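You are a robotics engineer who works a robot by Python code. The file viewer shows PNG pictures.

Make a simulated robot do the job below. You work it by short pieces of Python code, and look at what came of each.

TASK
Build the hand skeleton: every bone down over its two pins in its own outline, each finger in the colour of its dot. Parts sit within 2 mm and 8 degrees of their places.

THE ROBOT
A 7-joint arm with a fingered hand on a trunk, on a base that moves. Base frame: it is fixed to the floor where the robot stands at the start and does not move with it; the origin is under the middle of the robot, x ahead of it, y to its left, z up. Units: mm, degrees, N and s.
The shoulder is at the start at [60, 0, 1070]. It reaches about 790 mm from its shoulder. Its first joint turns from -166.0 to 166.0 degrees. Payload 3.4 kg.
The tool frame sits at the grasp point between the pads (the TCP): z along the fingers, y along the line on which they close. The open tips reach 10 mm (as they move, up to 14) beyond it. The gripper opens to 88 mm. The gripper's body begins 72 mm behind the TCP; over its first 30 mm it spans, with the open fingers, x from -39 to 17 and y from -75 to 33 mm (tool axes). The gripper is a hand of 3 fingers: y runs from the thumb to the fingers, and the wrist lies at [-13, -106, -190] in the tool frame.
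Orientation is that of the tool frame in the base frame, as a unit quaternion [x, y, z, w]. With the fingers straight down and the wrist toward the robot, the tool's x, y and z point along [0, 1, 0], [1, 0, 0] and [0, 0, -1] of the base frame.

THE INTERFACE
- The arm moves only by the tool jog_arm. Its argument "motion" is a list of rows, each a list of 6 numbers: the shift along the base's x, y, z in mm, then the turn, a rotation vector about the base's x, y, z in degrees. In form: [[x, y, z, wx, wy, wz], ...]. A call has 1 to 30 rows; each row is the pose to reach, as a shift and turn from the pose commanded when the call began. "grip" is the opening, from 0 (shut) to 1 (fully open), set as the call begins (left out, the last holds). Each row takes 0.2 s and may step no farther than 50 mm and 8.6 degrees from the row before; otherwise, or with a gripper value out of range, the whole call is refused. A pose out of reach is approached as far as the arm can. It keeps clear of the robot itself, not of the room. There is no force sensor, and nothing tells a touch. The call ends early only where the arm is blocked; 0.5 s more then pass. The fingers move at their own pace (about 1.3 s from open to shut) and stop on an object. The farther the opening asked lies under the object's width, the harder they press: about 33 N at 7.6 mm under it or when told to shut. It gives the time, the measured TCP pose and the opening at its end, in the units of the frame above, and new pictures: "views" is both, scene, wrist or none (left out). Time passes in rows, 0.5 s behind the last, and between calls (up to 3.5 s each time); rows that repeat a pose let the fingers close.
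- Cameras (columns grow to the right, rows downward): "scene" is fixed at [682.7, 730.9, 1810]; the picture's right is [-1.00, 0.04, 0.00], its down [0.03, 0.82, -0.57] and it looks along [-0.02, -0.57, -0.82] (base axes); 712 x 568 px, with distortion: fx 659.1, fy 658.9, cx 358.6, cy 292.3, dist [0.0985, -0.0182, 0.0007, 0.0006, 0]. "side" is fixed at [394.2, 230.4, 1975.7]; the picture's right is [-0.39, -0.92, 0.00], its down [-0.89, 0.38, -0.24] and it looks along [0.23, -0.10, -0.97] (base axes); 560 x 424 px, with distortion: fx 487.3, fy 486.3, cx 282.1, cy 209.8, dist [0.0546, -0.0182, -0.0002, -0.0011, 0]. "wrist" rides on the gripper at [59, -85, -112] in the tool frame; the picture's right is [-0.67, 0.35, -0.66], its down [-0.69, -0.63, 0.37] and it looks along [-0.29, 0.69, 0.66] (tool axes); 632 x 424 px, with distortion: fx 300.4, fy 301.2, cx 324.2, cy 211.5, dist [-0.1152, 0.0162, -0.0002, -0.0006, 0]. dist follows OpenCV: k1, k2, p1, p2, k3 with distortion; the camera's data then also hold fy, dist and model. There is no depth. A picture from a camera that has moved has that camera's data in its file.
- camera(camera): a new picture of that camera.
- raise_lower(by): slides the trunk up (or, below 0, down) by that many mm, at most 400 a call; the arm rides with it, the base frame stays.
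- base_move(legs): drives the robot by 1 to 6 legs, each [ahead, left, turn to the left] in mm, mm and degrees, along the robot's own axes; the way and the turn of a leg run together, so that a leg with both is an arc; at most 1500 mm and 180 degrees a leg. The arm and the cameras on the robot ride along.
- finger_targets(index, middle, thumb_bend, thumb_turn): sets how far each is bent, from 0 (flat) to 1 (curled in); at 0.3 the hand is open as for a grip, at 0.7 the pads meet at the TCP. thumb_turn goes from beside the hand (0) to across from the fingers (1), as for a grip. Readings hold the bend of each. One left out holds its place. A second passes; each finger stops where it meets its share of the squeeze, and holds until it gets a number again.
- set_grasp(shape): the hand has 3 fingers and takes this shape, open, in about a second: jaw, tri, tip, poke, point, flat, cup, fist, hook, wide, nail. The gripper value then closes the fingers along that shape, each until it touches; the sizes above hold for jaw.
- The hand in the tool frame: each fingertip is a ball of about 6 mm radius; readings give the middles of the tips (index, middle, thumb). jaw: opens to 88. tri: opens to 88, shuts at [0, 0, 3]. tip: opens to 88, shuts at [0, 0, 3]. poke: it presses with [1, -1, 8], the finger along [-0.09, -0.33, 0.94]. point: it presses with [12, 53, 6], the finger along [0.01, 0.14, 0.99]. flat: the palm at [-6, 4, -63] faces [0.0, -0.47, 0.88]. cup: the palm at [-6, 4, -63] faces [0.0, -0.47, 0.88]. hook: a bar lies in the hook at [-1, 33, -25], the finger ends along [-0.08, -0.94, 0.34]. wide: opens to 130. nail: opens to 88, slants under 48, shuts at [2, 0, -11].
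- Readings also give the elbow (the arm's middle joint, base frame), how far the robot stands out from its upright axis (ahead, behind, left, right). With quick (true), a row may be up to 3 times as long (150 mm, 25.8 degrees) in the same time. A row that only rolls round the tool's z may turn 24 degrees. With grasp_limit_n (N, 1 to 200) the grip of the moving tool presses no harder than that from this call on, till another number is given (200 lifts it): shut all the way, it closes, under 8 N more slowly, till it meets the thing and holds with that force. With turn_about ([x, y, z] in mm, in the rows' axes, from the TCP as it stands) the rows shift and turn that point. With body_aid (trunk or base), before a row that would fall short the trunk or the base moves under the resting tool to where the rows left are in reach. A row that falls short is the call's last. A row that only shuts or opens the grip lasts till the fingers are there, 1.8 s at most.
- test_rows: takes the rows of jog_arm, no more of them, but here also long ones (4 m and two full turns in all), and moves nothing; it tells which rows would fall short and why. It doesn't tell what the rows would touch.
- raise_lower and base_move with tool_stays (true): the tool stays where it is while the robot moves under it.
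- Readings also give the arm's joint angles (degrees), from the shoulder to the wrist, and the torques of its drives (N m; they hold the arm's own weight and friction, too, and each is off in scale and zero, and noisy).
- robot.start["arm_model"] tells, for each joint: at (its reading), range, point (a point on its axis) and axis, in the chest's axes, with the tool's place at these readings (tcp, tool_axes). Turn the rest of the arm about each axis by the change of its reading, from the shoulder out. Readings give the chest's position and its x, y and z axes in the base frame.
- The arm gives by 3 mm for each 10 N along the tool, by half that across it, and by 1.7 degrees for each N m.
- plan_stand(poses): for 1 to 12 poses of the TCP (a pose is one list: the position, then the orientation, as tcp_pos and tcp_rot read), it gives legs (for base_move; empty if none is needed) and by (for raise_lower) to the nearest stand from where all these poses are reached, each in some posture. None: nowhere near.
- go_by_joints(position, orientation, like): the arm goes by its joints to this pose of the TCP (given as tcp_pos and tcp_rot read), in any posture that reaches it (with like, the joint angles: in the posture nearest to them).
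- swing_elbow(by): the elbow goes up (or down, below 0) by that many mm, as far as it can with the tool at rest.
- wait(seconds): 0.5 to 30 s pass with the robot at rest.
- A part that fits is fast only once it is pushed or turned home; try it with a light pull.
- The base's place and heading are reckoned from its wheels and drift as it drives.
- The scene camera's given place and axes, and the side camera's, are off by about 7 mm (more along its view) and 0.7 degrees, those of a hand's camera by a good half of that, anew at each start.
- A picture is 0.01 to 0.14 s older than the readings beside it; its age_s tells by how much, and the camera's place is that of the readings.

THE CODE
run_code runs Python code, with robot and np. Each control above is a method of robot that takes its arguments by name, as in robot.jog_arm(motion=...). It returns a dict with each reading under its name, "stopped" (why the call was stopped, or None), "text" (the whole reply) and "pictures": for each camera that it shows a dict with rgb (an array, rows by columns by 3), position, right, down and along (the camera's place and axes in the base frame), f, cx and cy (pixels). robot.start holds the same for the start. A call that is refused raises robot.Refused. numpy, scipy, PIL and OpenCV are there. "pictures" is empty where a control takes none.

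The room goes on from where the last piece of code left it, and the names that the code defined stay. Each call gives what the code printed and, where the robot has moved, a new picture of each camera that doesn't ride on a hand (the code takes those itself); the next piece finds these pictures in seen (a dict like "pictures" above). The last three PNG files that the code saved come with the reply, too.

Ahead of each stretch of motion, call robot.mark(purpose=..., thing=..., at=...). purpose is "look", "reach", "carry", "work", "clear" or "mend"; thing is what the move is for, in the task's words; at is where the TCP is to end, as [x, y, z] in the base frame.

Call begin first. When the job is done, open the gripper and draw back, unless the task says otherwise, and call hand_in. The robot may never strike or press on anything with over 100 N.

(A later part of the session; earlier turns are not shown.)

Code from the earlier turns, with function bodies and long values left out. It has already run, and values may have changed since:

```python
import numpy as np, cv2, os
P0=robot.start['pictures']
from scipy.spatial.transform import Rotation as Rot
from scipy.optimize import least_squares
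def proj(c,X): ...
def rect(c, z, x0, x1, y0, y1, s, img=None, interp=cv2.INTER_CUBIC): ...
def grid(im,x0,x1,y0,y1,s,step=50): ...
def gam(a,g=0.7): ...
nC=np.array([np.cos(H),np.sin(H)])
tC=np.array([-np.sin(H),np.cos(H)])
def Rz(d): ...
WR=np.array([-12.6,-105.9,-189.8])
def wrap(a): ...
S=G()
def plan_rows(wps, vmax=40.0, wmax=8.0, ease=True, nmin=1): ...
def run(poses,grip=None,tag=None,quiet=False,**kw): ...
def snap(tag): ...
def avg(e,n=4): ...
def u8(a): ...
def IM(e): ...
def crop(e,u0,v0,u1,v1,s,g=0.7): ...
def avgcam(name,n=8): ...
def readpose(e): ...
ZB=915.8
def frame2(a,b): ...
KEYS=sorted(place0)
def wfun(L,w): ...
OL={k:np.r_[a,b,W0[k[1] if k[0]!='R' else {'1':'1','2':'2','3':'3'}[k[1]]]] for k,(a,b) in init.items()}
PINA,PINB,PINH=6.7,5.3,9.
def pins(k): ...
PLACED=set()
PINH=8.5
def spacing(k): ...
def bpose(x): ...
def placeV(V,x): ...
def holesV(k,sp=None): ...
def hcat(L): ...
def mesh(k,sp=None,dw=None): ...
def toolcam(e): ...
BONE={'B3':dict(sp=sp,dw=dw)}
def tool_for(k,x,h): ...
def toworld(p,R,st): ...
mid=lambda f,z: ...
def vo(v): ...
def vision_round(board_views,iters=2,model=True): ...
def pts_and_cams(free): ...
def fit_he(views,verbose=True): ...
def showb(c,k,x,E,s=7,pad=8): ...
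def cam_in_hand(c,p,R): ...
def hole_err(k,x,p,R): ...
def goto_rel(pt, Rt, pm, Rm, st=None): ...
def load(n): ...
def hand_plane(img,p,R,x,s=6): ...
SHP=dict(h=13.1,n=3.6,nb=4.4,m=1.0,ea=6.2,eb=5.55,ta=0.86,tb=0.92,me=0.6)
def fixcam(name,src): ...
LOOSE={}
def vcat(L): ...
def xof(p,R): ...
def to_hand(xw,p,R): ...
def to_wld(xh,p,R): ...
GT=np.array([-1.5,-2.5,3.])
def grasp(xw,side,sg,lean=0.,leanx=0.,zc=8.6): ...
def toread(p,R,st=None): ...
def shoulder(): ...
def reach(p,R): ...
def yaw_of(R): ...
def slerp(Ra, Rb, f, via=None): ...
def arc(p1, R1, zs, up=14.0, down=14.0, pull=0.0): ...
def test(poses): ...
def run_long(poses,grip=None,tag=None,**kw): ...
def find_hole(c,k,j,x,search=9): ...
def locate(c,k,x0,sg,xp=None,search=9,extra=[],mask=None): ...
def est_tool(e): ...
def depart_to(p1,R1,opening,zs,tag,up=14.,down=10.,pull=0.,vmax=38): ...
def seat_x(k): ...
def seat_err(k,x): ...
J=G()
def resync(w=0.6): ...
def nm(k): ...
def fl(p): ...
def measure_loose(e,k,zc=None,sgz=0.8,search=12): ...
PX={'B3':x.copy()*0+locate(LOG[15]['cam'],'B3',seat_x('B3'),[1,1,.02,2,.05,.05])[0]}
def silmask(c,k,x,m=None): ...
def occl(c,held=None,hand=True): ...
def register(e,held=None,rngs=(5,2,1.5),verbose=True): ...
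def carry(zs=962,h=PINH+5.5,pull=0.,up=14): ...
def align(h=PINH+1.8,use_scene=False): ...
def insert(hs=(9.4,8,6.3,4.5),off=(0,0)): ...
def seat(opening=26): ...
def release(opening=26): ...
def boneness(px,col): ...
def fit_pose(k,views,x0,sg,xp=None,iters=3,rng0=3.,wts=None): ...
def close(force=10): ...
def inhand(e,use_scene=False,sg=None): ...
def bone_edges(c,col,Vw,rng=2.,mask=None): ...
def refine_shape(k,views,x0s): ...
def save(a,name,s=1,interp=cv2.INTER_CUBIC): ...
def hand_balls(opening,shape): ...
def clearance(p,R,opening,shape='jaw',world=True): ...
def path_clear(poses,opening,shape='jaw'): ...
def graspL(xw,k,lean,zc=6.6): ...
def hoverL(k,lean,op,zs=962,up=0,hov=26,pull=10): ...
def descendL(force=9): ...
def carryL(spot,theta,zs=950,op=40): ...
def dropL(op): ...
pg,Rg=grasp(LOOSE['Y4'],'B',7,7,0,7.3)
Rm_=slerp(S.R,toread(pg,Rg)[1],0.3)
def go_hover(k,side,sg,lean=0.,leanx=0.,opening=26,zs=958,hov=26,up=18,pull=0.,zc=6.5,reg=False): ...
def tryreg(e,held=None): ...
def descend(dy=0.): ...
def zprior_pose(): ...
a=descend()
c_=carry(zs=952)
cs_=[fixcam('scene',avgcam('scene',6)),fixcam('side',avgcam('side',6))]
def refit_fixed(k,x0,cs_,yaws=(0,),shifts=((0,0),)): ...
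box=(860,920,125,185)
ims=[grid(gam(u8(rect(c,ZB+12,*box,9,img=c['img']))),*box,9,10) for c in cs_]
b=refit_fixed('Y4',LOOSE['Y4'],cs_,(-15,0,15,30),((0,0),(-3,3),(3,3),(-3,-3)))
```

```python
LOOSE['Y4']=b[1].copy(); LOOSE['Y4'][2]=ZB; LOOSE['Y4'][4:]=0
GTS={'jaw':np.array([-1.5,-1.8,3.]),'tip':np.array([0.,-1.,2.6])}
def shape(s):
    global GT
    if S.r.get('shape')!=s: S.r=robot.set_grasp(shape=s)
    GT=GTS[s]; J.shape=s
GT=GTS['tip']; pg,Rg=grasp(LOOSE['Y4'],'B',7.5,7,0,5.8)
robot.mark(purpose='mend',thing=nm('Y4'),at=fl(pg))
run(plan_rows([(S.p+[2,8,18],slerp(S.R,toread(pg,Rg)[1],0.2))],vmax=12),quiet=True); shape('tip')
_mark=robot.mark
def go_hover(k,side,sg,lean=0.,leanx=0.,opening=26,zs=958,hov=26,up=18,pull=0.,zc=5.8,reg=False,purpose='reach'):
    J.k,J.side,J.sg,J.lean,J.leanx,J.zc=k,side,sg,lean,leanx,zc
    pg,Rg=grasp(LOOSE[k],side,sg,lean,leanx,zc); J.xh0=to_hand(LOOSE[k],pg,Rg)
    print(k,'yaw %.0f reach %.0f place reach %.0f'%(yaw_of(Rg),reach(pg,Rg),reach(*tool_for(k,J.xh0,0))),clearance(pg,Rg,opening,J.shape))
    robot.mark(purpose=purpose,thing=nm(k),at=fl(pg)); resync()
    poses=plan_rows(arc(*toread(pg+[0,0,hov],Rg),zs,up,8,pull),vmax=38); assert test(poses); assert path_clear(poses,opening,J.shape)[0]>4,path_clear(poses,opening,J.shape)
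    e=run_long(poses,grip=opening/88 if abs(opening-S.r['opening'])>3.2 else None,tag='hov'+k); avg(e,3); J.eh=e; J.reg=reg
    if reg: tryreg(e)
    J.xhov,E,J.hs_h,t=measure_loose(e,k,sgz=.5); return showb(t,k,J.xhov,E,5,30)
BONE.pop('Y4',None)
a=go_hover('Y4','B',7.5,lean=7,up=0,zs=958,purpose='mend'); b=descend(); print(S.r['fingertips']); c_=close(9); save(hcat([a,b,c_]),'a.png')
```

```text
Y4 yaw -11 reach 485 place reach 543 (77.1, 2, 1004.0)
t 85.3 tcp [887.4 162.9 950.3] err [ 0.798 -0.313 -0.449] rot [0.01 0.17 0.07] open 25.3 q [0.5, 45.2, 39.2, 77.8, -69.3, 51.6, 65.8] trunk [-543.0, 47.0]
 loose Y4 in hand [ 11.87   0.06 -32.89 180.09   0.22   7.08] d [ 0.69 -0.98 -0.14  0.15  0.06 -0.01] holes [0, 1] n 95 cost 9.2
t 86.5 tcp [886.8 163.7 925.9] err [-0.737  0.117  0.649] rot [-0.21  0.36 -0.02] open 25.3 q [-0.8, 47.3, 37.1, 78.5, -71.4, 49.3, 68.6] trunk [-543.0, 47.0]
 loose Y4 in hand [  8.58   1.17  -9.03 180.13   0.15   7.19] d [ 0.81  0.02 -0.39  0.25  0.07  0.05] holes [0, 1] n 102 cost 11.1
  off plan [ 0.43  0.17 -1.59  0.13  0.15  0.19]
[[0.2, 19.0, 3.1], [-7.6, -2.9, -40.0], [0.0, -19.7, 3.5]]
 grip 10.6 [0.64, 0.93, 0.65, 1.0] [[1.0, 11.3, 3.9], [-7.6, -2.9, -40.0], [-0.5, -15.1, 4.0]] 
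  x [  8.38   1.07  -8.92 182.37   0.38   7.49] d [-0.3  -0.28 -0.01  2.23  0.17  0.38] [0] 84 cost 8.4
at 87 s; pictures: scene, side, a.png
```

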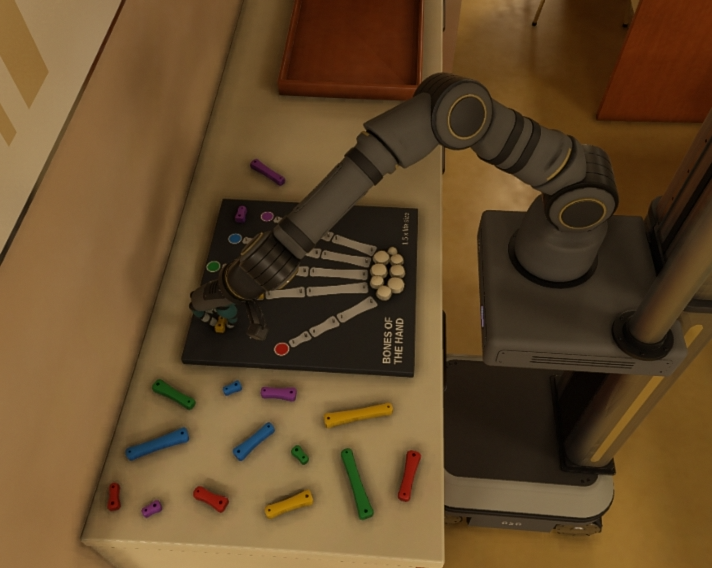

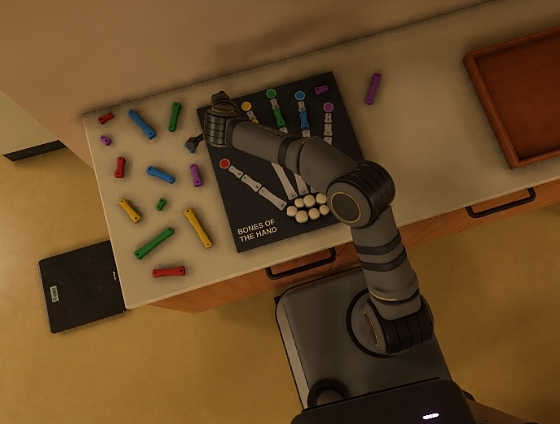

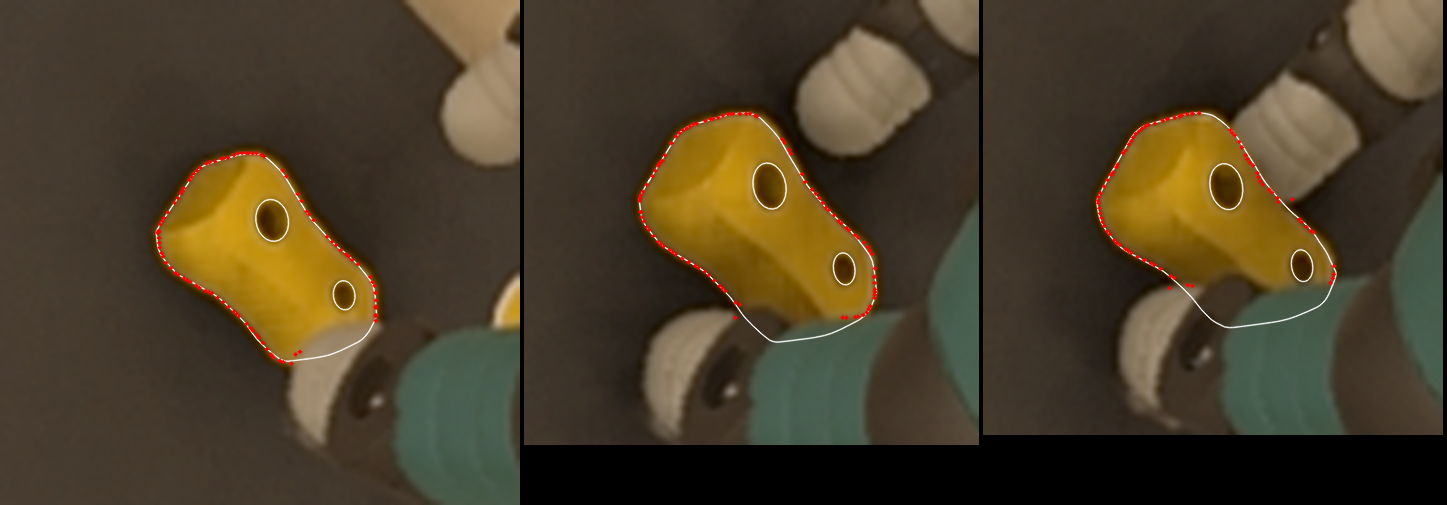

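```python
e=snap('chkY4'); avg(e,3); t=toolcam(e)
x,s_,Es,hs,f=locate(t,'Y4',J.xh,[2.5,2.5,.2,4,.6,.6],search=6); print(x-J.xh)
save(hcat([crop(J.eg,265,240,345,320,9),crop(e,265,240,345,320,9)]),'a.png')
print(S.r['text'])
```

```text
[ 0.017 -0.025 -0.015 -0.112  0.067  0.239]
clock: 87.3
tcp_pos: [885.6, 162.8, 926.6]
tcp_rot: [0.767, 0.639, -0.049, 0.037]
opening: 10.6
shape: tip
bend: [0.64, 0.93, 0.65, 1.0]
fingertips: [[1.0, 11.3, 3.9], [-7.6, -2.9, -40.0], [-0.5, -15.1, 4.0]]
joint angles: [-0.8, 47.3, 37.3, 78.4, -71.1, 49.5, 68.4]
joint torques: [1.73, -10.02, 1.1, -4.15, -0.45, -0.17, -0.02]
elbow: [540.9, 32.1, 1227.7]
joints allow a turn about the tool's z of: [60.0, -90.0]
trunk travel left (down, up): [-543.0, 47.0]
robot x, y, heading: [272.7, 33.2, -5.3]
stands out: [637.0, 266.0, 289.0, 264.0]
chest position: [270.3, 34.7, 1068.8]
chest axes: [[0.9957, -0.0931, 0.0008], [0.0931, 0.9957, -0.0008], [-0.0007, 0.0009, 1.0]]
at 87 s; pictures: a.png
```

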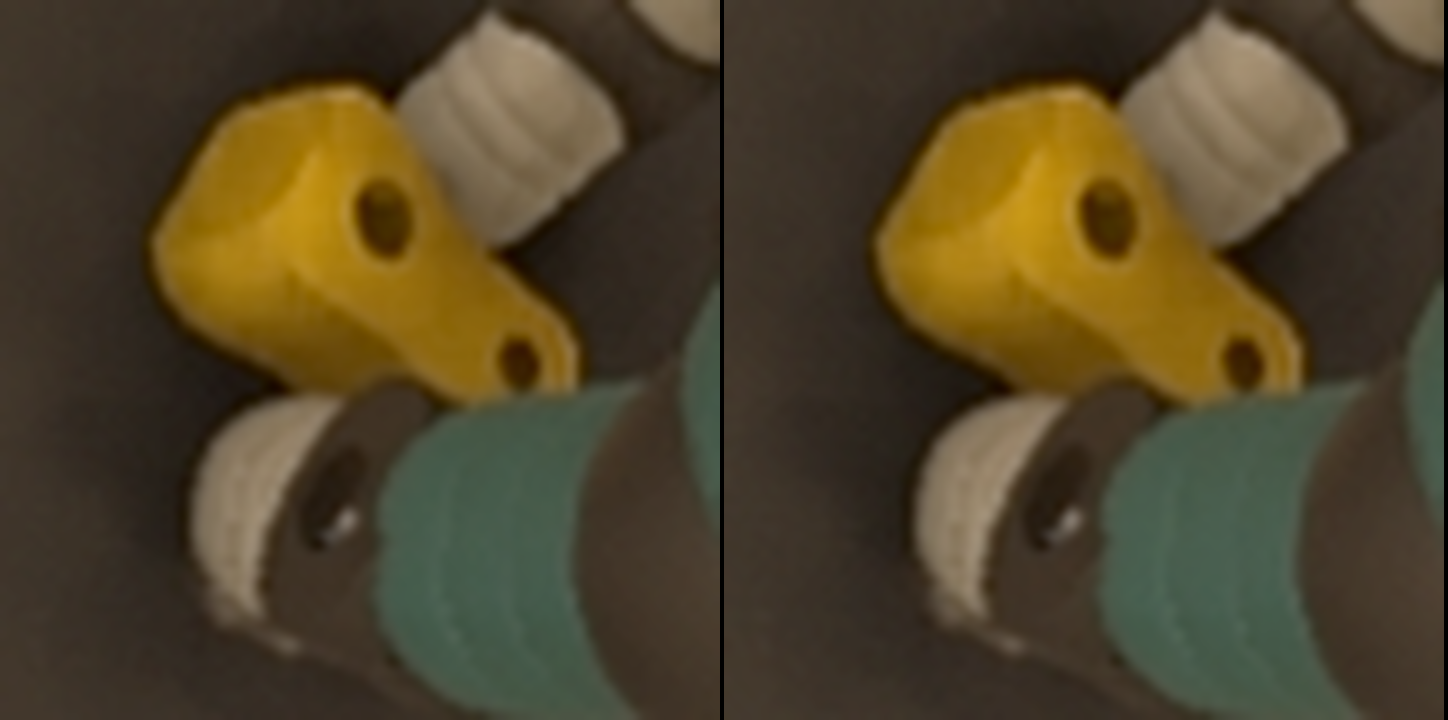

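```python
e=run([(S.p+[0,0,1.6],S.R),(S.p+[0,0,2.0],S.R),(S.p+[0,0,2.0],S.R)],tag='snugY4'); avg(e,3); print(S.r['fingertips'],S.r['joint torques']); t=toolcam(e)
x,s_,Es,hs,f=locate(t,'Y4',J.xh,[2.5,2.5,.6,4,1,1],search=8); print(x,x-J.xh)
save(hcat([crop(e,265,240,345,320,9),showb(t,'Y4',x,Es[0],9,15)]),'a.png')
```

```text
t 88.6 tcp [887.6 162.1 926.2] err [ 0.063 -1.483 -1.051] rot [-0.12  0.44 -0.02] open 5.0 q [-0.7, 47.1, 37.1, 78.6, -71.3, 49.3, 68.5] trunk [-543.0, 47.0]
[[0.3, 9.4, 4.3], [-8.0, -2.7, -46.0], [-1.2, -10.9, 3.2]] [0.64, -12.4, 2.46, -4.51, -0.31, -0.24, 0.02]
[  8.683   1.714  -8.987 183.681   0.026   7.618] [ 0.305  0.644 -0.063  1.316 -0.351  0.125]
at 89 s; pictures: scene, side, a.png
```

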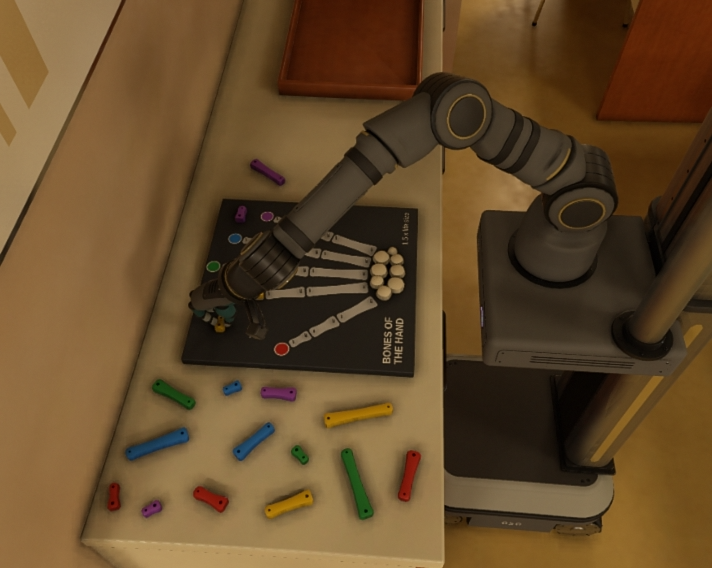

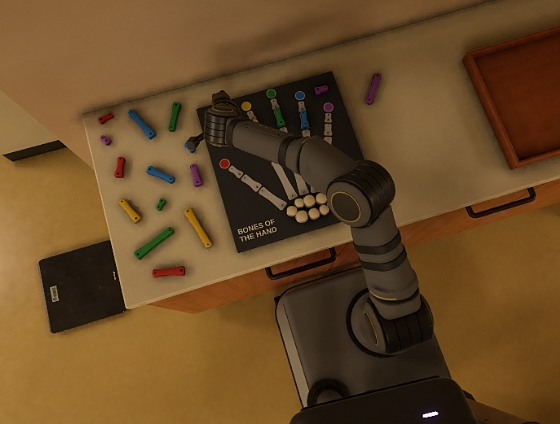

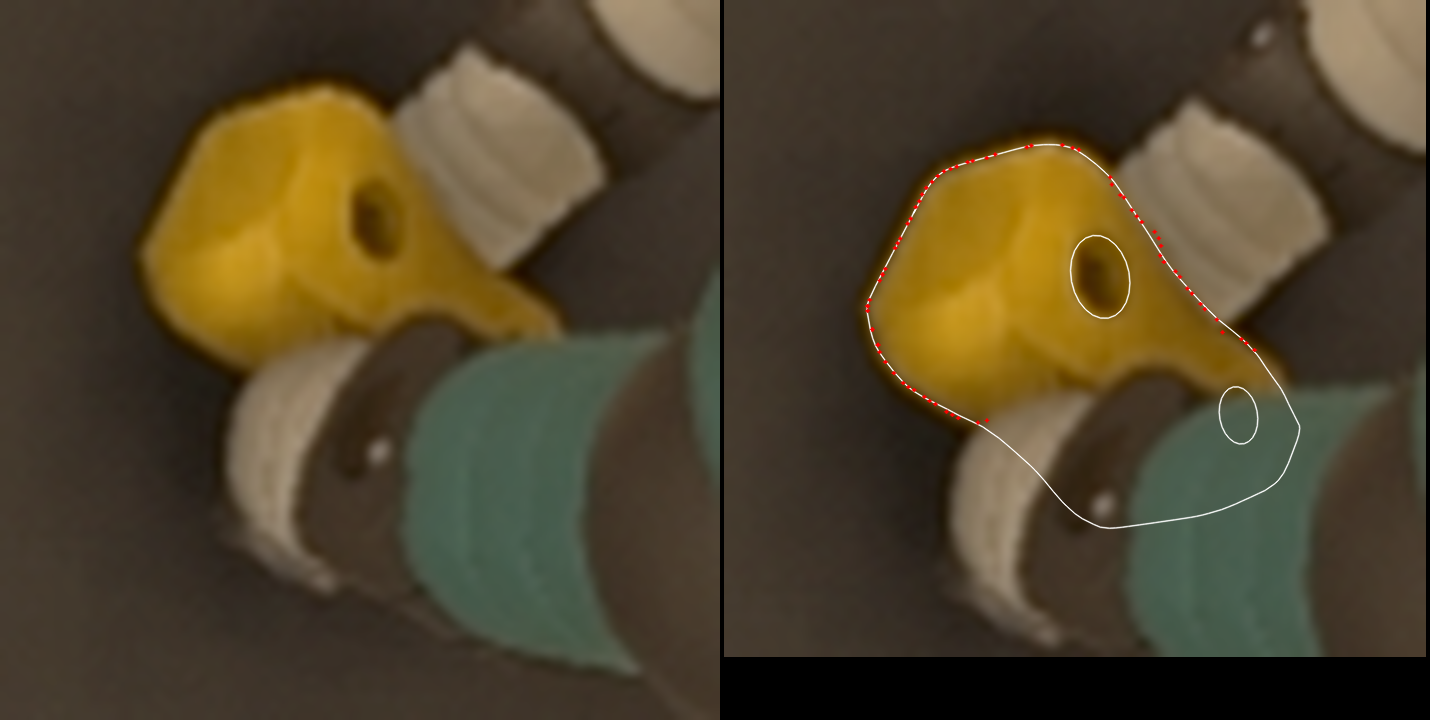

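```python
J.xh=x; J.hs=hs; print(hs)
SGH=(2,2,.45,10,3,6)
a=carry(zs=952); save(a,'a.png',1.5); print(S.r['fingertips'])
```

```text
{0: array([306.32 , 264.242])}
Y4 place yaw 89 reach 538
t 92.1 tcp [877.  112.4 941.8] err [0.856 1.464 1.361] rot [0.33 0.15 0.16] open 4.2 q [27.2, 79.8, 84.9, 54.8, -45.0, 72.5, -75.4] trunk [-543.0, 47.0]
 reg 51 overY4 n 734 rms 0.22 tool [879.74 109.99 939.54] -read [ 0.33  0.75 -1.11] [ 0.08 -0.03  0.  ] sg [0.08 0.04 0.04]
  held [  8.71   2.18  -9.05 183.19  -3.03   7.45] [0.2  0.31 0.43 0.85 0.85 0.72] [81] cost 5.7 open 4.2 hole moved {0: [-0.09, -0.33]}
  err [[0.99, 1.77, 13.59], [0.99, 1.69, 13.6]]
[[0.3, 9.4, 4.3], [-7.8, -3.2, -46.7], [-1.2, -10.9, 3.2]]
at 92 s; pictures: scene, side, a.png
```

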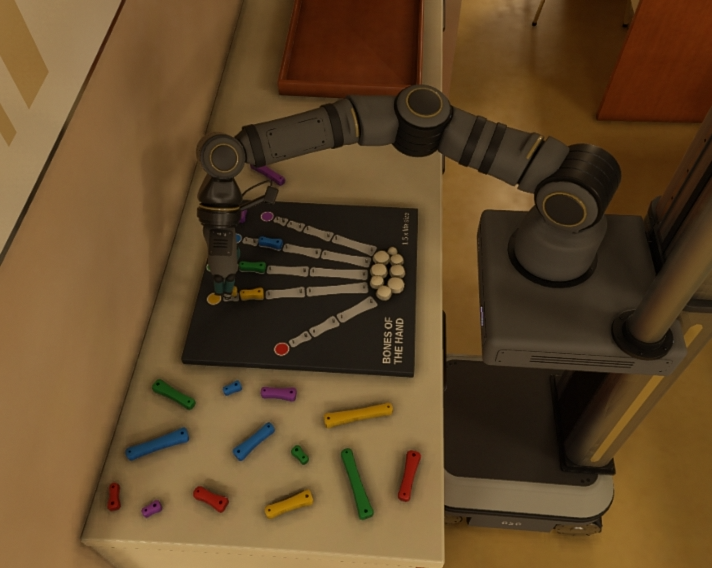

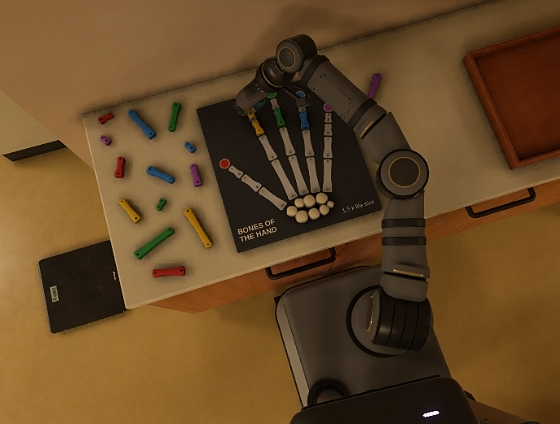

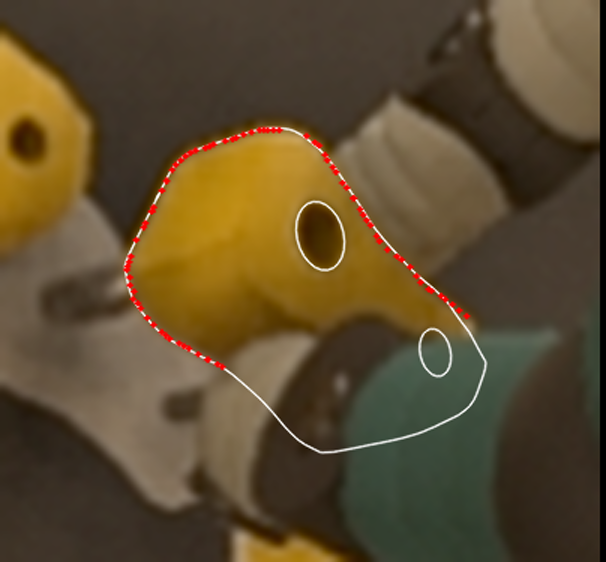

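```python
SGH=(2,2,.45,10,1.0,5)
def put(opening=26,use_scene=False):
    ims=[inhand(J.e,use_scene)] if J.get_first else []
    assert S.r['opening']>2.5 or J.shape=='tip' and S.r['opening']>1.5
    ims.append(align(use_scene=use_scene))
    if np.abs(J.err[:,:2]).max()>1.6 or J.err[:,2].min()<PINH+0.2: print('second align'); ims.append(align(h=PINH+1.6,use_scene=use_scene))
    h=J.err[:,2].mean(); big=np.abs(J.err[:,:2]).max()>0.8
    ims.append(insert(hs=((max(min(h,10),9.6),) if big else ())+(9.4,8,6.3,4.5)))
    if J.ok: ims.append(seat())
    if J.ok: ims.append(release(opening))
    else: print('NOT SEATED')
    return hcat(ims[-4:])
J.get_first=True
save(put(),'a.png')
```

```text
held [  8.72   2.09  -8.98 183.14  -1.85   7.17] [0.2  0.31 0.43 0.82 0.66 0.71] [82] cost 8.2 open 4.2 hole moved {0: [0.01, -0.01]}
  err [[0.97, 1.86, 13.67], [0.97, 1.76, 13.75]]
 reg 52 alignY4 n 763 rms 0.22 tool [878.03 106.93 935.81] -read [-0.65  1.21 -0.41] [ 0.13 -0.01  0.11] sg [0.07 0.03 0.04]
  held [  8.63   1.97  -8.99 182.71  -1.32   6.59] [0.21 0.31 0.43 0.98 0.68 0.82] [76] cost 7.8 open 4.2 hole moved {0: [-0.03, 0.02]}
  err [[-0.87, -0.89, 9.98], [-0.87, -0.96, 10.09]]
 reg 53 insY4 n 735 rms 0.21 tool [878.46 107.74 931.33] -read [ 0.47  1.53 -0.57] [0.11 0.02 0.05] sg [0.07 0.03 0.04]
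  tool would give [[-0.46, -0.17, 5.56], [-0.46, -0.23, 5.57]] torq [1.27, -13.17, 4.96, -0.96, 0.39, -0.31, -0.03]
  held [  8.32   1.93  -9.02 181.52  -1.11   4.84] [0.24 0.31 0.43 1.15 0.71 1.06] [68] cost 8.3 open 4.3 hole moved {0: [-0.13, 0.03]}
  err [[-0.15, -0.14, 5.56], [-0.16, -0.49, 5.97]]
 reg 54 seatY4 n 735 rms 0.21 tool [879.2  108.55 925.56] -read [ 0.17  0.6  -0.8 ] [0.22 0.13 0.03] sg [0.07 0.03 0.04]
  held [  9.08   2.69  -9.09 183.1   -0.51   5.73] [0.3  0.31 0.43 1.43 0.72 1.46] [60] cost 13.0 open 4.9 hole moved {0: [-1.54, 0.59]}
  err [[-0.36, -0.37, -0.15], [-0.36, 0.01, -0.29]]
 reg 55 relY4 n 702 rms 0.21 tool [878.84 111.13 925.06] -read [ 0.11  0.93 -1.  ] [0.1  0.07 0.03] sg [0.07 0.03 0.04]
  free fit [[-0.56, 0.56, -0.38], [-0.56, 0.55, -0.51]] [0.7 0.6] cost 8.6 64
  seated fit [[-0.72, 0.19, -0.0], [-0.72, 0.05, -0.0]] cost 10.7 67 [0, 1]
at 98 s; pictures: scene, side, a.png
```

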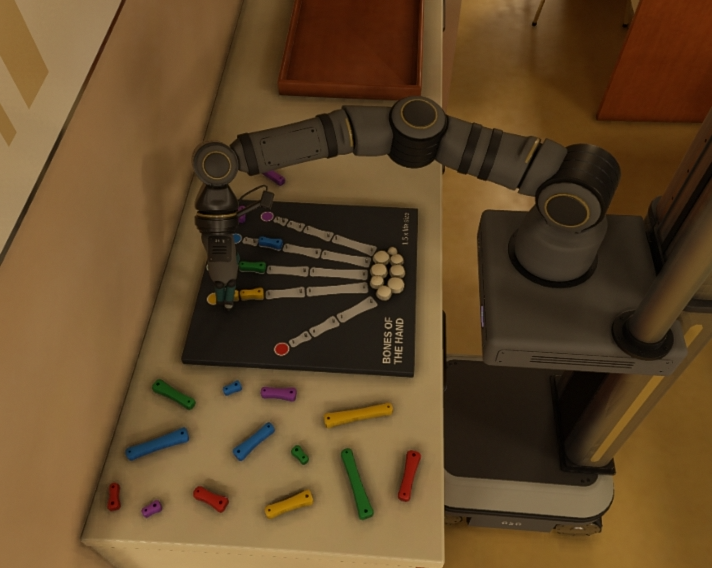

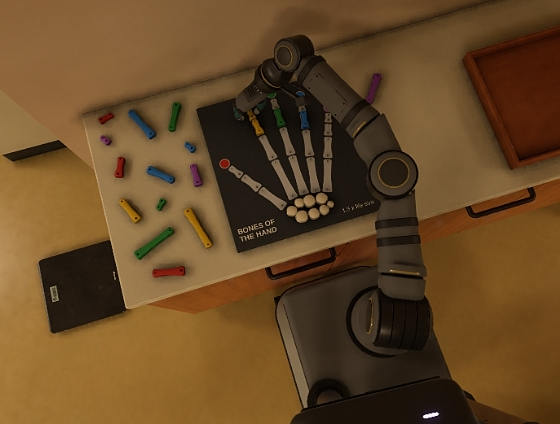

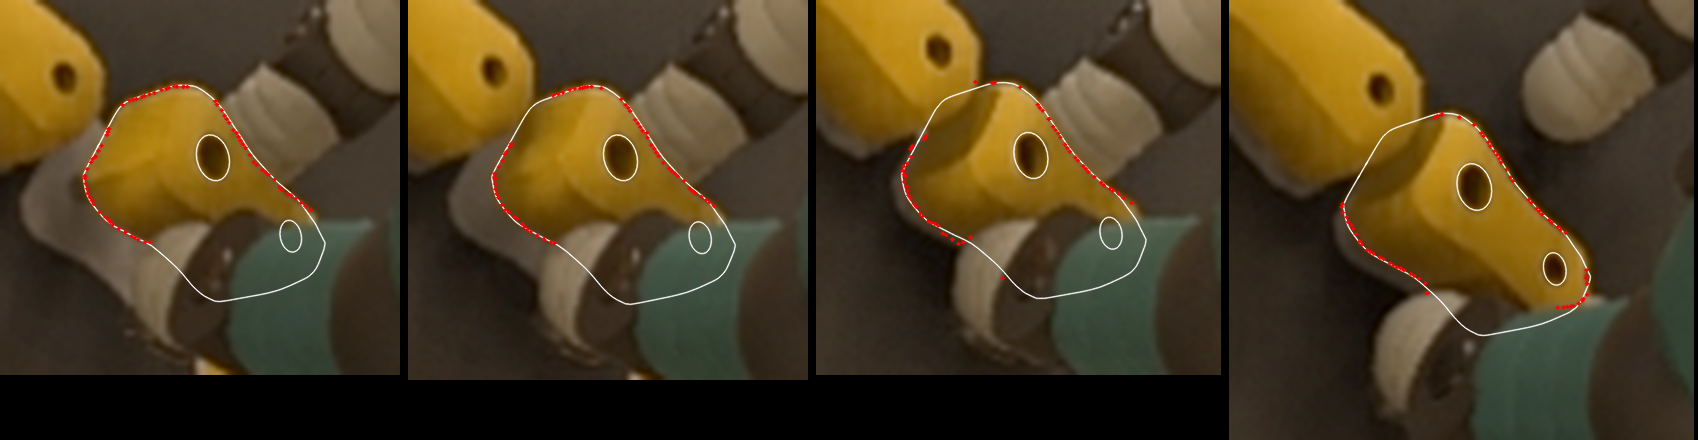

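```python
def waist(k):
    L=OL[k][1]-OL[k][0]; u=np.linspace(.3*L,.75*L,60); w=wfun(L,OL[k][2:])(u); m=w<w.min()+0.12; return float(u[m].mean()-PINA)
print({k:(round(waist(k),1),round(spacing(k),1)) for k in KEYS})
def nbmask(e,k):
    m=np.zeros((424,632),np.uint8)
    if 'cam' in e:
        for j,x in PX.items():
            if j[0]==k[0] and j!=k: silmask(e['cam'],j,x,m)
    return cv2.dilate(m,cv2.getStructuringElement(2,(7,7)))>0
def inhand(e,use_scene=False,sg=None):
    k=J.k; t=toolcam(e); sg=sg or SGH; m=nbmask(e,k)
    x,s_,Es,hs,f=locate(t,k,J.xh,sg,xp=J.xp,search=7,mask=m); ims=[showb(t,k,x,Es[0],5,16)]
    if use_scene:
        ch=cam_in_hand(fixcam('scene',avgcam('scene',4)),*e['tool']); cs_=fixcam('scene',P0['scene']); ms=np.zeros((568,712),np.uint8)
        for j,xx in PX.items():
            if j[0]==k[0]: silmask(cs_,j,xx,ms)
        x2,s2,Es2,f2=fit_pose(k,[(t,hs,m),(ch,{},cv2.dilate(ms,np.ones((5,5),np.uint8))>0)],x,sg,xp=J.xp,rng0=1.5,iters=2); ims.append(showb(ch,k,x2,Es2[1],5,6))
        print('  wrist only',x.round(2),s_.round(2)); x,s_=x2,s2; Es=Es2
    dh={j:(hs[j]-J.hs[j]).round(2).tolist() for j in hs if j in J.hs}
    print('  held',x.round(2),s_.round(2),[len(E) for E in Es],'cost %.1f'%f.cost,'open',S.r['opening'],'hole moved',dh); J.xh=x; J.hs=hs; J.dh=dh; J.n=len(Es[0])
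    J.err=hole_err(k,x,*e['tool']); print('  err',J.err.round(2).tolist()); return hcat(ims)
def seat():
    k=J.k; pm,Rm=J.e['tool']; h0=J.err[:,2].mean()
    W=[goto_rel(*tool_for(k,J.xh,h),pm,Rm) for h in (h0*0.5,0.8,0.1)]
    e=run(W,tag='seat'+k,quiet=True); avg(e,2); register(e,(k,J.xh)); J.e=e; im=inhand(e)
    J.ok=J.err[:,2].max()<2.2 and np.abs(J.err[:,:2]).max()<1.8
    return im
def release(opening=26):
    k=J.k; robot.mark(purpose='clear',thing=nm(k),at=fl(S.p+[0,0,18]))
    e=run([(S.p,S.R)],grip=opening/88,tag='rel'+k,quiet=True); avg(e,3); register(e,(k,J.xh)); J.e=e; m=nbmask(e,k)
    x,s_,Es,hs,f=locate(e['cam'],k,seat_x(k),[1,1,1,2,2,2],search=6,mask=m); print('  free fit',seat_err(k,x),x[4:].round(1),'cost %.1f'%f.cost,len(Es[0]))
    x,s_,Es,hs,f=locate(e['cam'],k,seat_x(k),[1,1,.02,2,.05,.05],search=6,mask=m); print('  seated fit',seat_err(k,x),'cost %.1f'%f.cost,len(Es[0]),list(hs))
    PX[k]=x; PLACED.add(k); LOOSE.pop(k,None); return showb(e['cam'],k,x,Es[0],5,22)
def carry(zs=962,h=PINH+5.5,pull=0.,up=14,use_scene=False):
    k=J.k; J.xp=J.xh.copy(); pt,Rt=tool_for(k,J.xh,h); print(k,'place yaw %.0f reach %.0f'%(yaw_of(Rt),reach(pt,Rt)))
    robot.mark(purpose='carry',thing=nm(k),at=fl(tool_for(k,J.xh,0)[0])); resync(0.0)
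    poses=[(S.p+[0,0,1.5],S.R),(S.p+[0,0,2.5],S.R),(S.p+[0,0,5],S.R)]+plan_rows(arc(*toread(pt,Rt),zs,up,10,pull),vmax=36); assert test(poses[3:])
    assert path_clear(poses,14,J.shape)[0]>4,path_clear(poses,14,J.shape)
    e=run_long(poses,tag='over'+k); avg(e,4); register(e,(k,J.xh)); J.e=e; return inhand(e,use_scene)
J.get_first=False
a=go_hover('P3','B',waist('P3'),zc=7.3,zs=958,reg=True); b=descend(); c_=close(9); d_=carry(zs=952); save(hcat([a,b,c_,d_]),'a.png')
```

```text
{'B1': (41.4, np.float64(73.2)), 'B2': (30.3, np.float64(53.9)), 'B3': (14.5, np.float64(28.3)), 'B4': (8.7, np.float64(15.0)), 'G1': (51.6, np.float64(85.4)), 'G2': (33.1, np.float64(58.5)), 'G3': (16.1, np.float64(31.6)), 'G4': (8.8, np.float64(15.2)), 'P1': (37.5, np.float64(67.3)), 'P2': (21.3, np.float64(40.4)), 'P3': (10.9, np.float64(17.8)), 'P4': (7.2, np.float64(12.1)), 'R1': (31.6, np.float64(56.8)), 'R2': (18.5, np.float64(35.8)), 'R3': (11.5, np.float64(22.4)), 'Y1': (48.9, np.float64(89.2)), 'Y2': (31.4, np.float64(52.3)), 'Y3': (12.3, np.float64(25.3)), 'Y4': (7.7, np.float64(13.3))}
P3 yaw -9 reach 448 place reach 451 (70.9, 2, 1006.0)
t 101.3 tcp [873.  -71.  950.8] err [ 0.271 -1.159 -1.47 ] rot [ 0.16 -0.01  0.03] open 27.6 q [43.7, 41.9, 50.5, 90.5, -56.3, 30.6, 33.7] trunk [-543.0, 47.0]
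 reg 56 hovP3 n 423 rms 0.23 tool [873.69 -73.62 949.48] -read [ 0.    0.1  -0.65] [-0.06 -0.17 -0.02] sg [0.16 0.1  0.07]
 loose P3 in hand [ 11.47   1.77 -33.61 180.32  -0.19  -0.11] d [-0.    0.49  0.1   0.33  0.01  0.02] holes [0] n 114 cost 5.8
t 102.5 tcp [871.2 -69.4 926.6] err [-1.037 -0.288 -1.888] rot [ 0.27 -0.23 -0.29] open 27.6 q [41.2, 43.0, 46.7, 91.7, -59.1, 27.2, 37.0] trunk [-543.0, 47.0]
 reg 57 downP3 n 392 rms 0.24 tool [873.37 -71.89 925.62] -read [ 1.19  0.15 -0.59] [-0.07 -0.17  0.05] sg [0.12 0.08 0.06]
 loose P3 in hand [  9.9    1.01  -9.76 179.86  -0.12   0.01] d [ 0.01  0.42  0.06 -0.05  0.04  0.05] holes [0, 1] n 119 cost 10.9
  off plan [-1.01  0.01  0.14 -0.14 -0.12  0.01]
 grip 10.8 [0.68, 0.95, 0.64, 1.0] [[0.6, 8.1, 3.5], [-6.6, -3.0, -43.3], [0.3, -11.5, 1.4]] 
  x [  9.8    1.64  -9.85 181.68  -0.     0.13] d [-0.    0.75  0.03  1.95 -0.03  0.21] [0] 103 cost 5.7
P3 place yaw 63 reach 448
t 107.3 tcp [774.6 -43.3 938.5] err [-1.481 -0.79  -1.743] rot [ 0.22 -0.16 -0.04] open 10.8 q [68.4, 72.2, 85.4, 91.8, -42.1, 61.5, -56.5] trunk [-543.0, 47.0]
 reg 59 overP3 n 1643 rms 0.15 tool [776.25 -44.69 938.9 ] -read [0.38 0.51 0.24] [-0.01 -0.03 -0.08] sg [0.06 0.02 0.05]
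  held [  9.93   1.7   -9.62 181.99  -0.81   0.16] [0.2  0.3  0.42 0.58 0.65 0.55] [102] cost 9.5 open 10.8 hole moved {0: [0.22, -0.52]}
  err [[-1.01, -0.44, 13.43], [-1.01, -0.36, 13.46]]
at 107 s; pictures: scene, side, a.png
```

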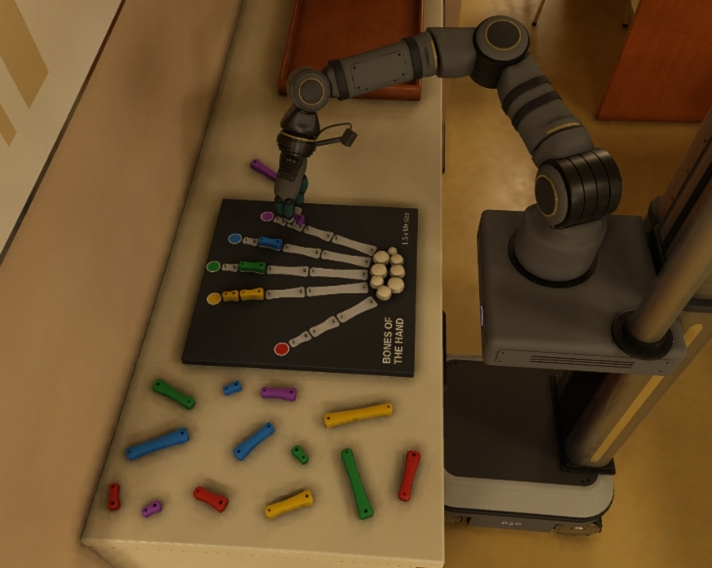

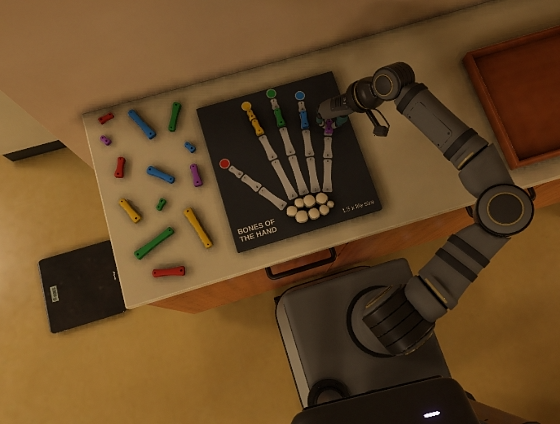

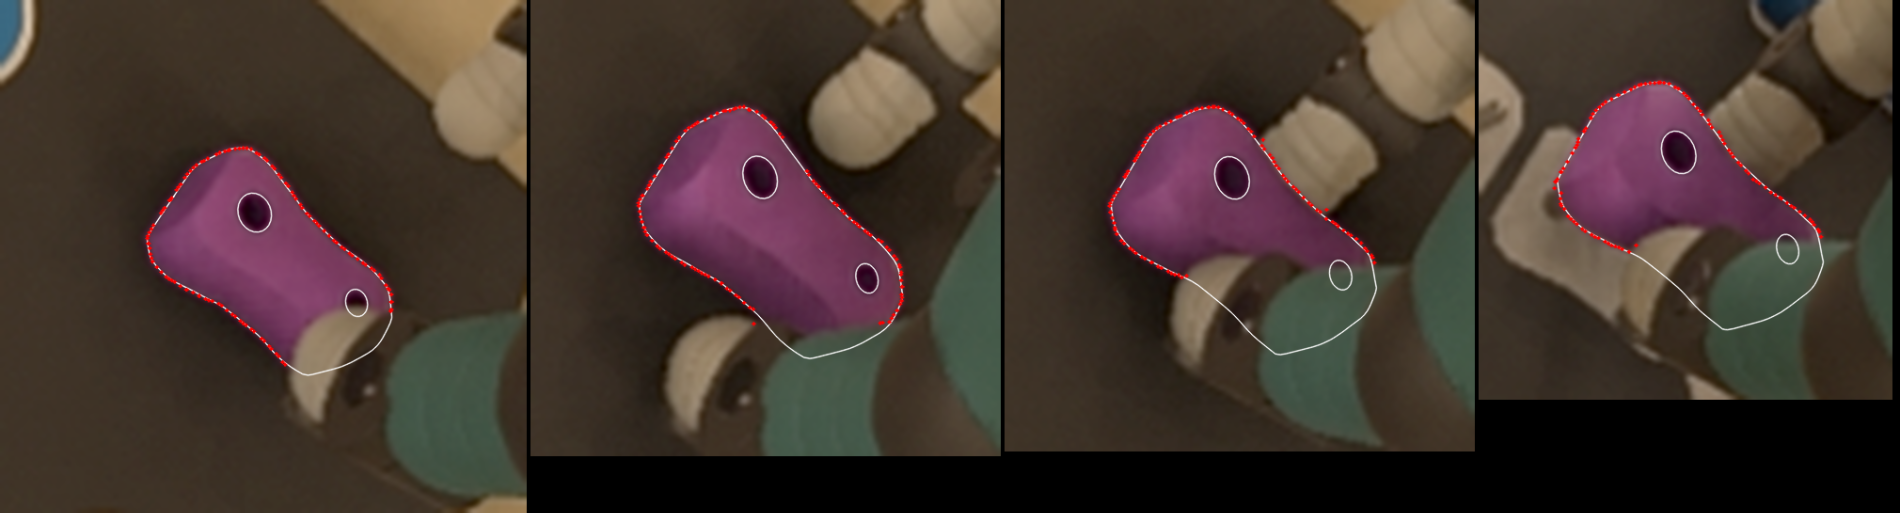

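```python
save(put(),'a.png'); print(S.r['elbow'],S.r['joint angles'])
```

```text
reg 60 alignP3 n 1618 rms 0.15 tool [778.54 -45.04 935.09] -read [ 1.02  0.61 -0.3 ] [ 0.08 -0.02 -0.12] sg [0.06 0.02 0.04]
  held [  9.91   1.67  -9.66 181.99  -0.83   0.27] [0.2  0.3  0.43 0.59 0.65 0.57] [102] cost 11.9 open 10.8 hole moved {0: [0.02, 0.02]}
  err [[1.16, 0.42, 9.62], [1.16, 0.38, 9.52]]
 reg 61 insP3 n 1580 rms 0.14 tool [777.09 -45.6  931.36] -read [0.86 0.02 0.71] [ 0.1  -0.   -0.14] sg [0.06 0.02 0.05]
  tool would give [[0.1, -0.72, 5.89], [0.1, -0.72, 5.79]] torq [1.83, -9.66, 5.07, -1.98, -0.18, -0.24, -0.08]
  held [  9.9    1.13  -9.65 180.56  -0.59  -4.27] [0.2  0.3  0.42 0.59 0.67 0.54] [100] cost 11.3 open 11.2 hole moved {0: [-0.91, -1.86]}
  err [[0.12, -0.18, 5.91], [0.07, -0.65, 7.21]]
NOT SEATED
[433.6, -203.6, 1141.6] [68.4, 73.3, 84.6, 91.7, -42.1, 60.8, -57.2]
at 110 s; pictures: scene, side, a.png
```

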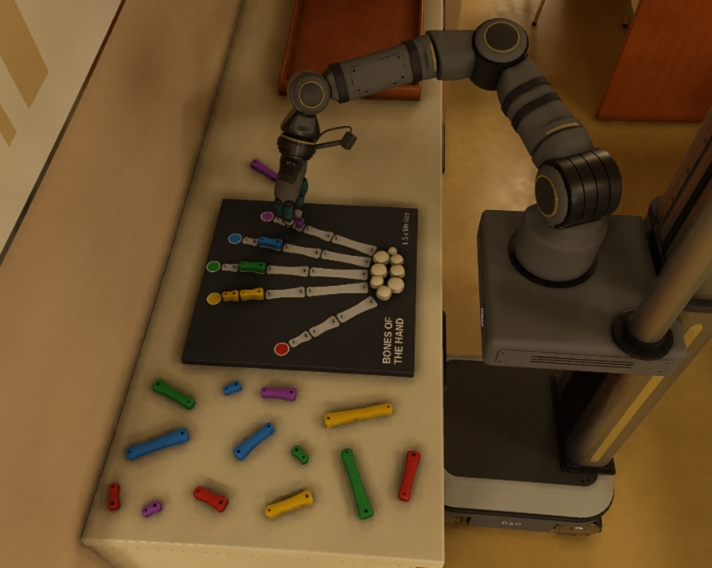

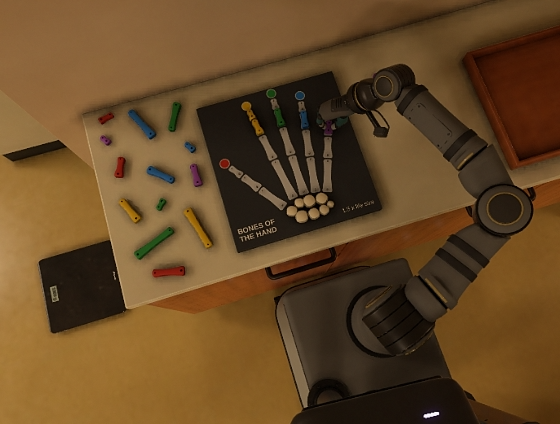

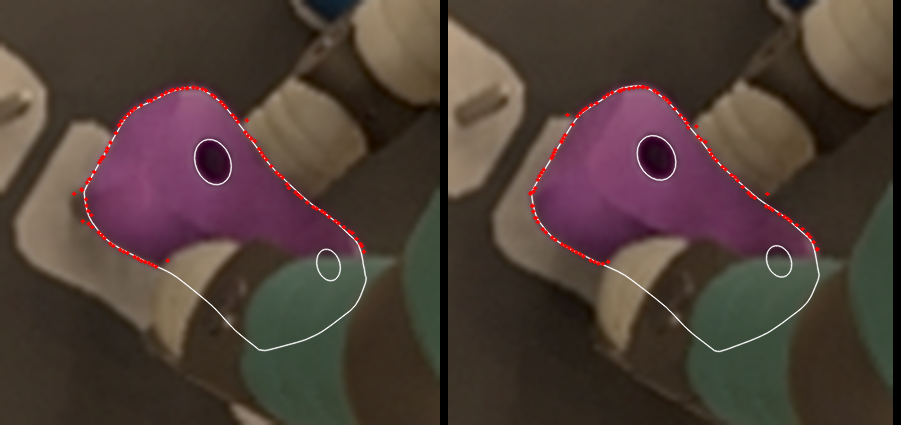

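```python
def levelled():
    # the held pose with roll and pitch as gripped, about the pinch point
    x=J.xh.copy(); g=np.array([J.sg,0,6.]); c=placeV(g,x); x[4:]=J.xp[4:]; c[2]=placeV(g,J.xp)[2]; x[:3]+=c-placeV(g,x); return x
def push(hs,off=(0,0)):
    k=J.k; pm,Rm=J.e['tool']; d,n=frame2(*pins(k)); o=np.r_[off[0]*d+off[1]*n,0]; xl=levelled(); W=[]
    for h in hs: pt,Rt=tool_for(k,xl,h); W.append(goto_rel(pt+o,Rt,pm,Rm))
    # take up any spring-back along z: do not count the present lag twice
    lag=max(0,hole_err(k,xl,pm,Rm)[:,2].mean()-J.hcmd-0.6); W=[(p+[0,0,lag],R) for p,R in W]; J.hcmd=hs[-1]
    e=run(W,tag='push'+k,quiet=True); avg(e,3); register(e,(k,J.xh)); J.e=e
    print('  tool would give',hole_err(k,xl,*e['tool']).round(2).tolist(),'torq',S.r['joint torques']); im=inhand(e,sg=(2,2,1.0,10,1.5,6))
    J.ok=J.err[:,2].max()<hs[-1]+2.2 and np.abs(J.err[:,:2]).max()<1.8
    return im
J.hcmd=4.5
a=push((5.5,4,2.5)); save(a,'a.png',1.5)
```

```text
reg 62 pushP3 n 1532 rms 0.14 tool [777.57 -45.64 927.44] -read [ 0.37  0.   -0.15] [-0.03  0.   -0.  ] sg [0.06 0.02 0.04]
  tool would give [[0.17, -0.38, 1.72], [0.17, -0.35, 1.79]] torq [1.6, -9.85, 5.69, -1.82, 0.09, -0.3, -0.06]
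  held [ 10.41   1.2   -8.98 179.37  -1.04  -0.5 ] [0.34 0.54 0.78 0.61 0.8  0.56] [98] cost 11.5 open 11.3 hole moved {0: [1.22, -0.01]}
  err [[0.15, -0.51, 2.59], [0.15, -0.85, 2.86]]
at 111 s; pictures: scene, side, a.png
```

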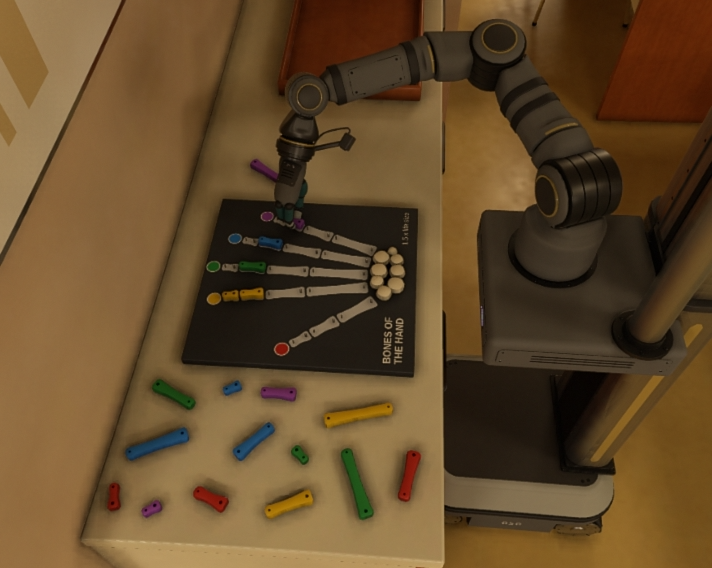

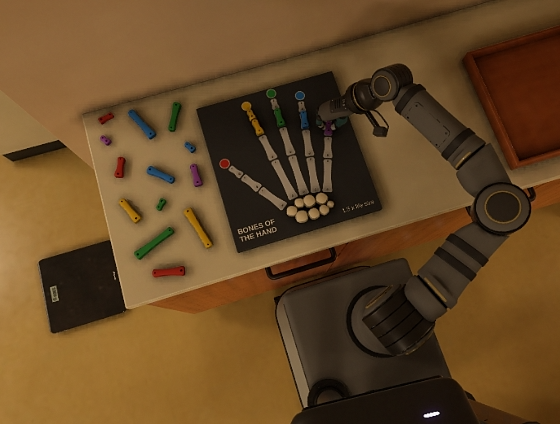

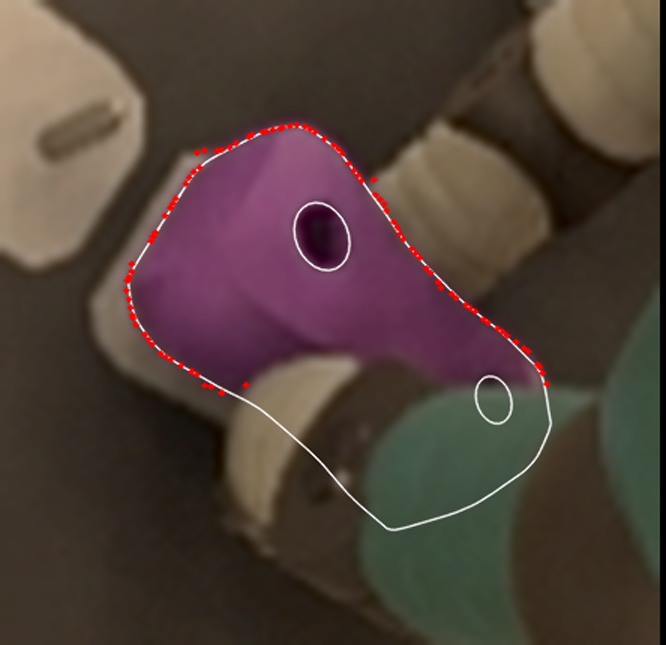

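```python
PIV=np.zeros(3)
def fit_pose(k,views,x0,sg,xp=None,iters=3,rng0=3.,wts=None):
    b=BONE.get(k,{}); sp=b.get('sp',SHP); V=mesh(k,sp,b.get('dw')); xp=np.array(x0 if xp is None else xp,float); sg=np.array(sg,float); x=np.r_[x0,np.zeros(len(views))]
    g=np.array([waist(k),0,6.]); gp=placeV(g,xp)
    for it in range(iters):
        Es=[bone_edges(c,k[0],placeV(V,x),rng0 if it==0 else 1.5,m) for c,h,m in views]; Vs=[V.reshape(-1,3)[E[:,0].astype(int)] for E in Es]
        def rs(x):
            r=[(placeV(g,x)-gp)/sg[:3],(x[3:6]-xp[3:])/sg[3:],x[6:]/0.25]
            for i,((c,h,m),E,v) in enumerate(zip(views,Es,Vs)):
                if len(E): q=(((proj(c,placeV(v,x))-E[:,1:3])*E[:,3:5]).sum(1)+x[6+i])/0.5; r.append(np.sign(q)*np.sqrt(np.log1p((q/0.8)**2))*0.8)
                for j,uv in h.items(): r.append((proj(c,placeV(holesV(k,sp)[j],x))[0]-uv)/0.15)
            return np.concatenate(r)
        f=least_squares(rs,x); x=f.x
    return x[:6],np.sqrt(np.diag(np.linalg.inv(f.jac.T@f.jac)))[:6],Es,f
robot.mark(purpose='carry',thing=nm('P3'),at=fl(S.p-[0,0,1.5]))
run([(S.p-[0,0,1.4],S.R)],quiet=True); a=release(); save(a,'a.png',1.5)
sh0=toworld(shoulder(),np.eye(3),1)[0]; print(sh0[:2]@nC,sh0[:2]@tC)
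def reach_at(p,R,v): return np.linalg.norm(p+R@WR-np.r_[(sh0[:2]@nC+4)*nC+v*tC,sh0[2]])
for v in (300,330,360):
    print('stand',v); 
    for k in sorted(LOOSE):
        if k in('R3','P1'): continue
        s=k
        for side in 'AB':
            best=None
            for lean in (0,5,-5,10,-10,15,-15,20):
                pg,Rg=grasp(LOOSE[k],side,waist(k),lean,0,7.3); pt,Rt=tool_for(k,to_hand(LOOSE[k],pg,Rg),0); m=max(reach_at(pg,Rg,v),reach_at(pt,Rt,v))
                if m<=548: best=(lean,round(reach_at(pg,Rg,v)),round(reach_at(pt,Rt,v)),round(yaw_of(Rg)),round(yaw_of(Rt))); break
            s+=f'  {side} {best}'
        print('  ',s)
```

```text
reg 63 relP3 n 1522 rms 0.14 tool [777.33 -45.11 925.95] -read [ 0.87 -0.11 -0.2 ] [-0.03 -0.07  0.02] sg [0.06 0.02 0.04]
  free fit [[-0.76, -0.8, 0.92], [-0.77, -0.82, 0.63]] [0.1 0.9] cost 13.7 112
  seated fit [[-0.24, -0.19, 0.0], [-0.24, -0.42, -0.0]] cost 16.2 111 [0, 1]
328.289469484013 61.934751784463934
stand 300
   B1  A (15, 541, 325, -71, -105)  B None
   B2  A (0, 544, 451, 132, -105)  B (0, 415, 535, -48, 75)
   B4  A (0, 461, 541, -65, -105)  B None
   G1  A (0, 462, 365, -164, -96)  B (0, 251, 471, 16, 84)
   G2  A (-5, 534, 462, 58, -96)  B None
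   G4  A (0, 332, 539, 42, -96)  B None
   P2  A (0, 453, 455, -97, -115)  B (0, 447, 525, 83, 65)
   P4  A (20, 533, 463, -61, -115)  B None
   R1  A (0, 225, 260, -18, -60)  B (0, 377, 436, 162, 120)
   R2  A None  B (0, 490, 469, 63, 120)
   Y1  A (0, 346, 340, 100, -87)  B (0, 320, 460, -80, 93)
   Y2  A (0, 466, 424, -72, -87)  B (0, 472, 529, 108, 93)
stand 330
   B1  A (10, 546, 350, -71, -105)  B None
   B2  A (0, 541, 459, 132, -105)  B (5, 418, 539, -48, 75)
   B4  A (5, 437, 532, -65, -105)  B None
   G1  A (0, 448, 371, -164, -96)  B (0, 238, 489, 16, 84)
   G2  A (-5, 537, 467, 58, -96)  B None
   G4  A (0, 327, 543, 42, -96)  B None
   P2  A (0, 443, 466, -97, -115)  B (0, 451, 546, 83, 65)
   P4  A (15, 534, 490, -61, -115)  B None
   R1  A (0, 201, 263, -18, -60)  B (0, 365, 449, 162, 120)
   R2  A None  B (0, 484, 478, 63, 120)
   Y1  A (0, 349, 344, 100, -87)  B (0, 304, 476, -80, 93)
   Y2  A (0, 447, 426, -72, -87)  B (0, 465, 542, 108, 93)
stand 360
   B1  A (10, 536, 362, -71, -105)  B None
   B2  A (0, 540, 469, 132, -105)  B (10, 421, 544, -48, 75)
   B4  A (5, 431, 541, -65, -105)  B None
   G1  A (0, 436, 380, -164, -96)  B (0, 228, 508, 16, 84)
   G2  A (-5, 541, 474, 58, -96)  B None
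   G4  A (5, 338, 533, 42, -96)  B None
   P2  A (0, 435, 479, -97, -115)  B (10, 425, 539, 83, 65)
   P4  A (10, 536, 519, -61, -115)  B None
   R1  A (0, 180, 270, -18, -60)  B (0, 355, 463, 162, 120)
   R2  A (20, 547, 264, -117, -60)  B (0, 479, 490, 63, 120)
   Y1  A (0, 354, 351, 100, -87)  B (0, 291, 493, -80, 93)
   Y2  A (0, 429, 431, -72, -87)  B (5, 443, 544, 108, 93)
at 113 s; pictures: scene, side, a.png
```

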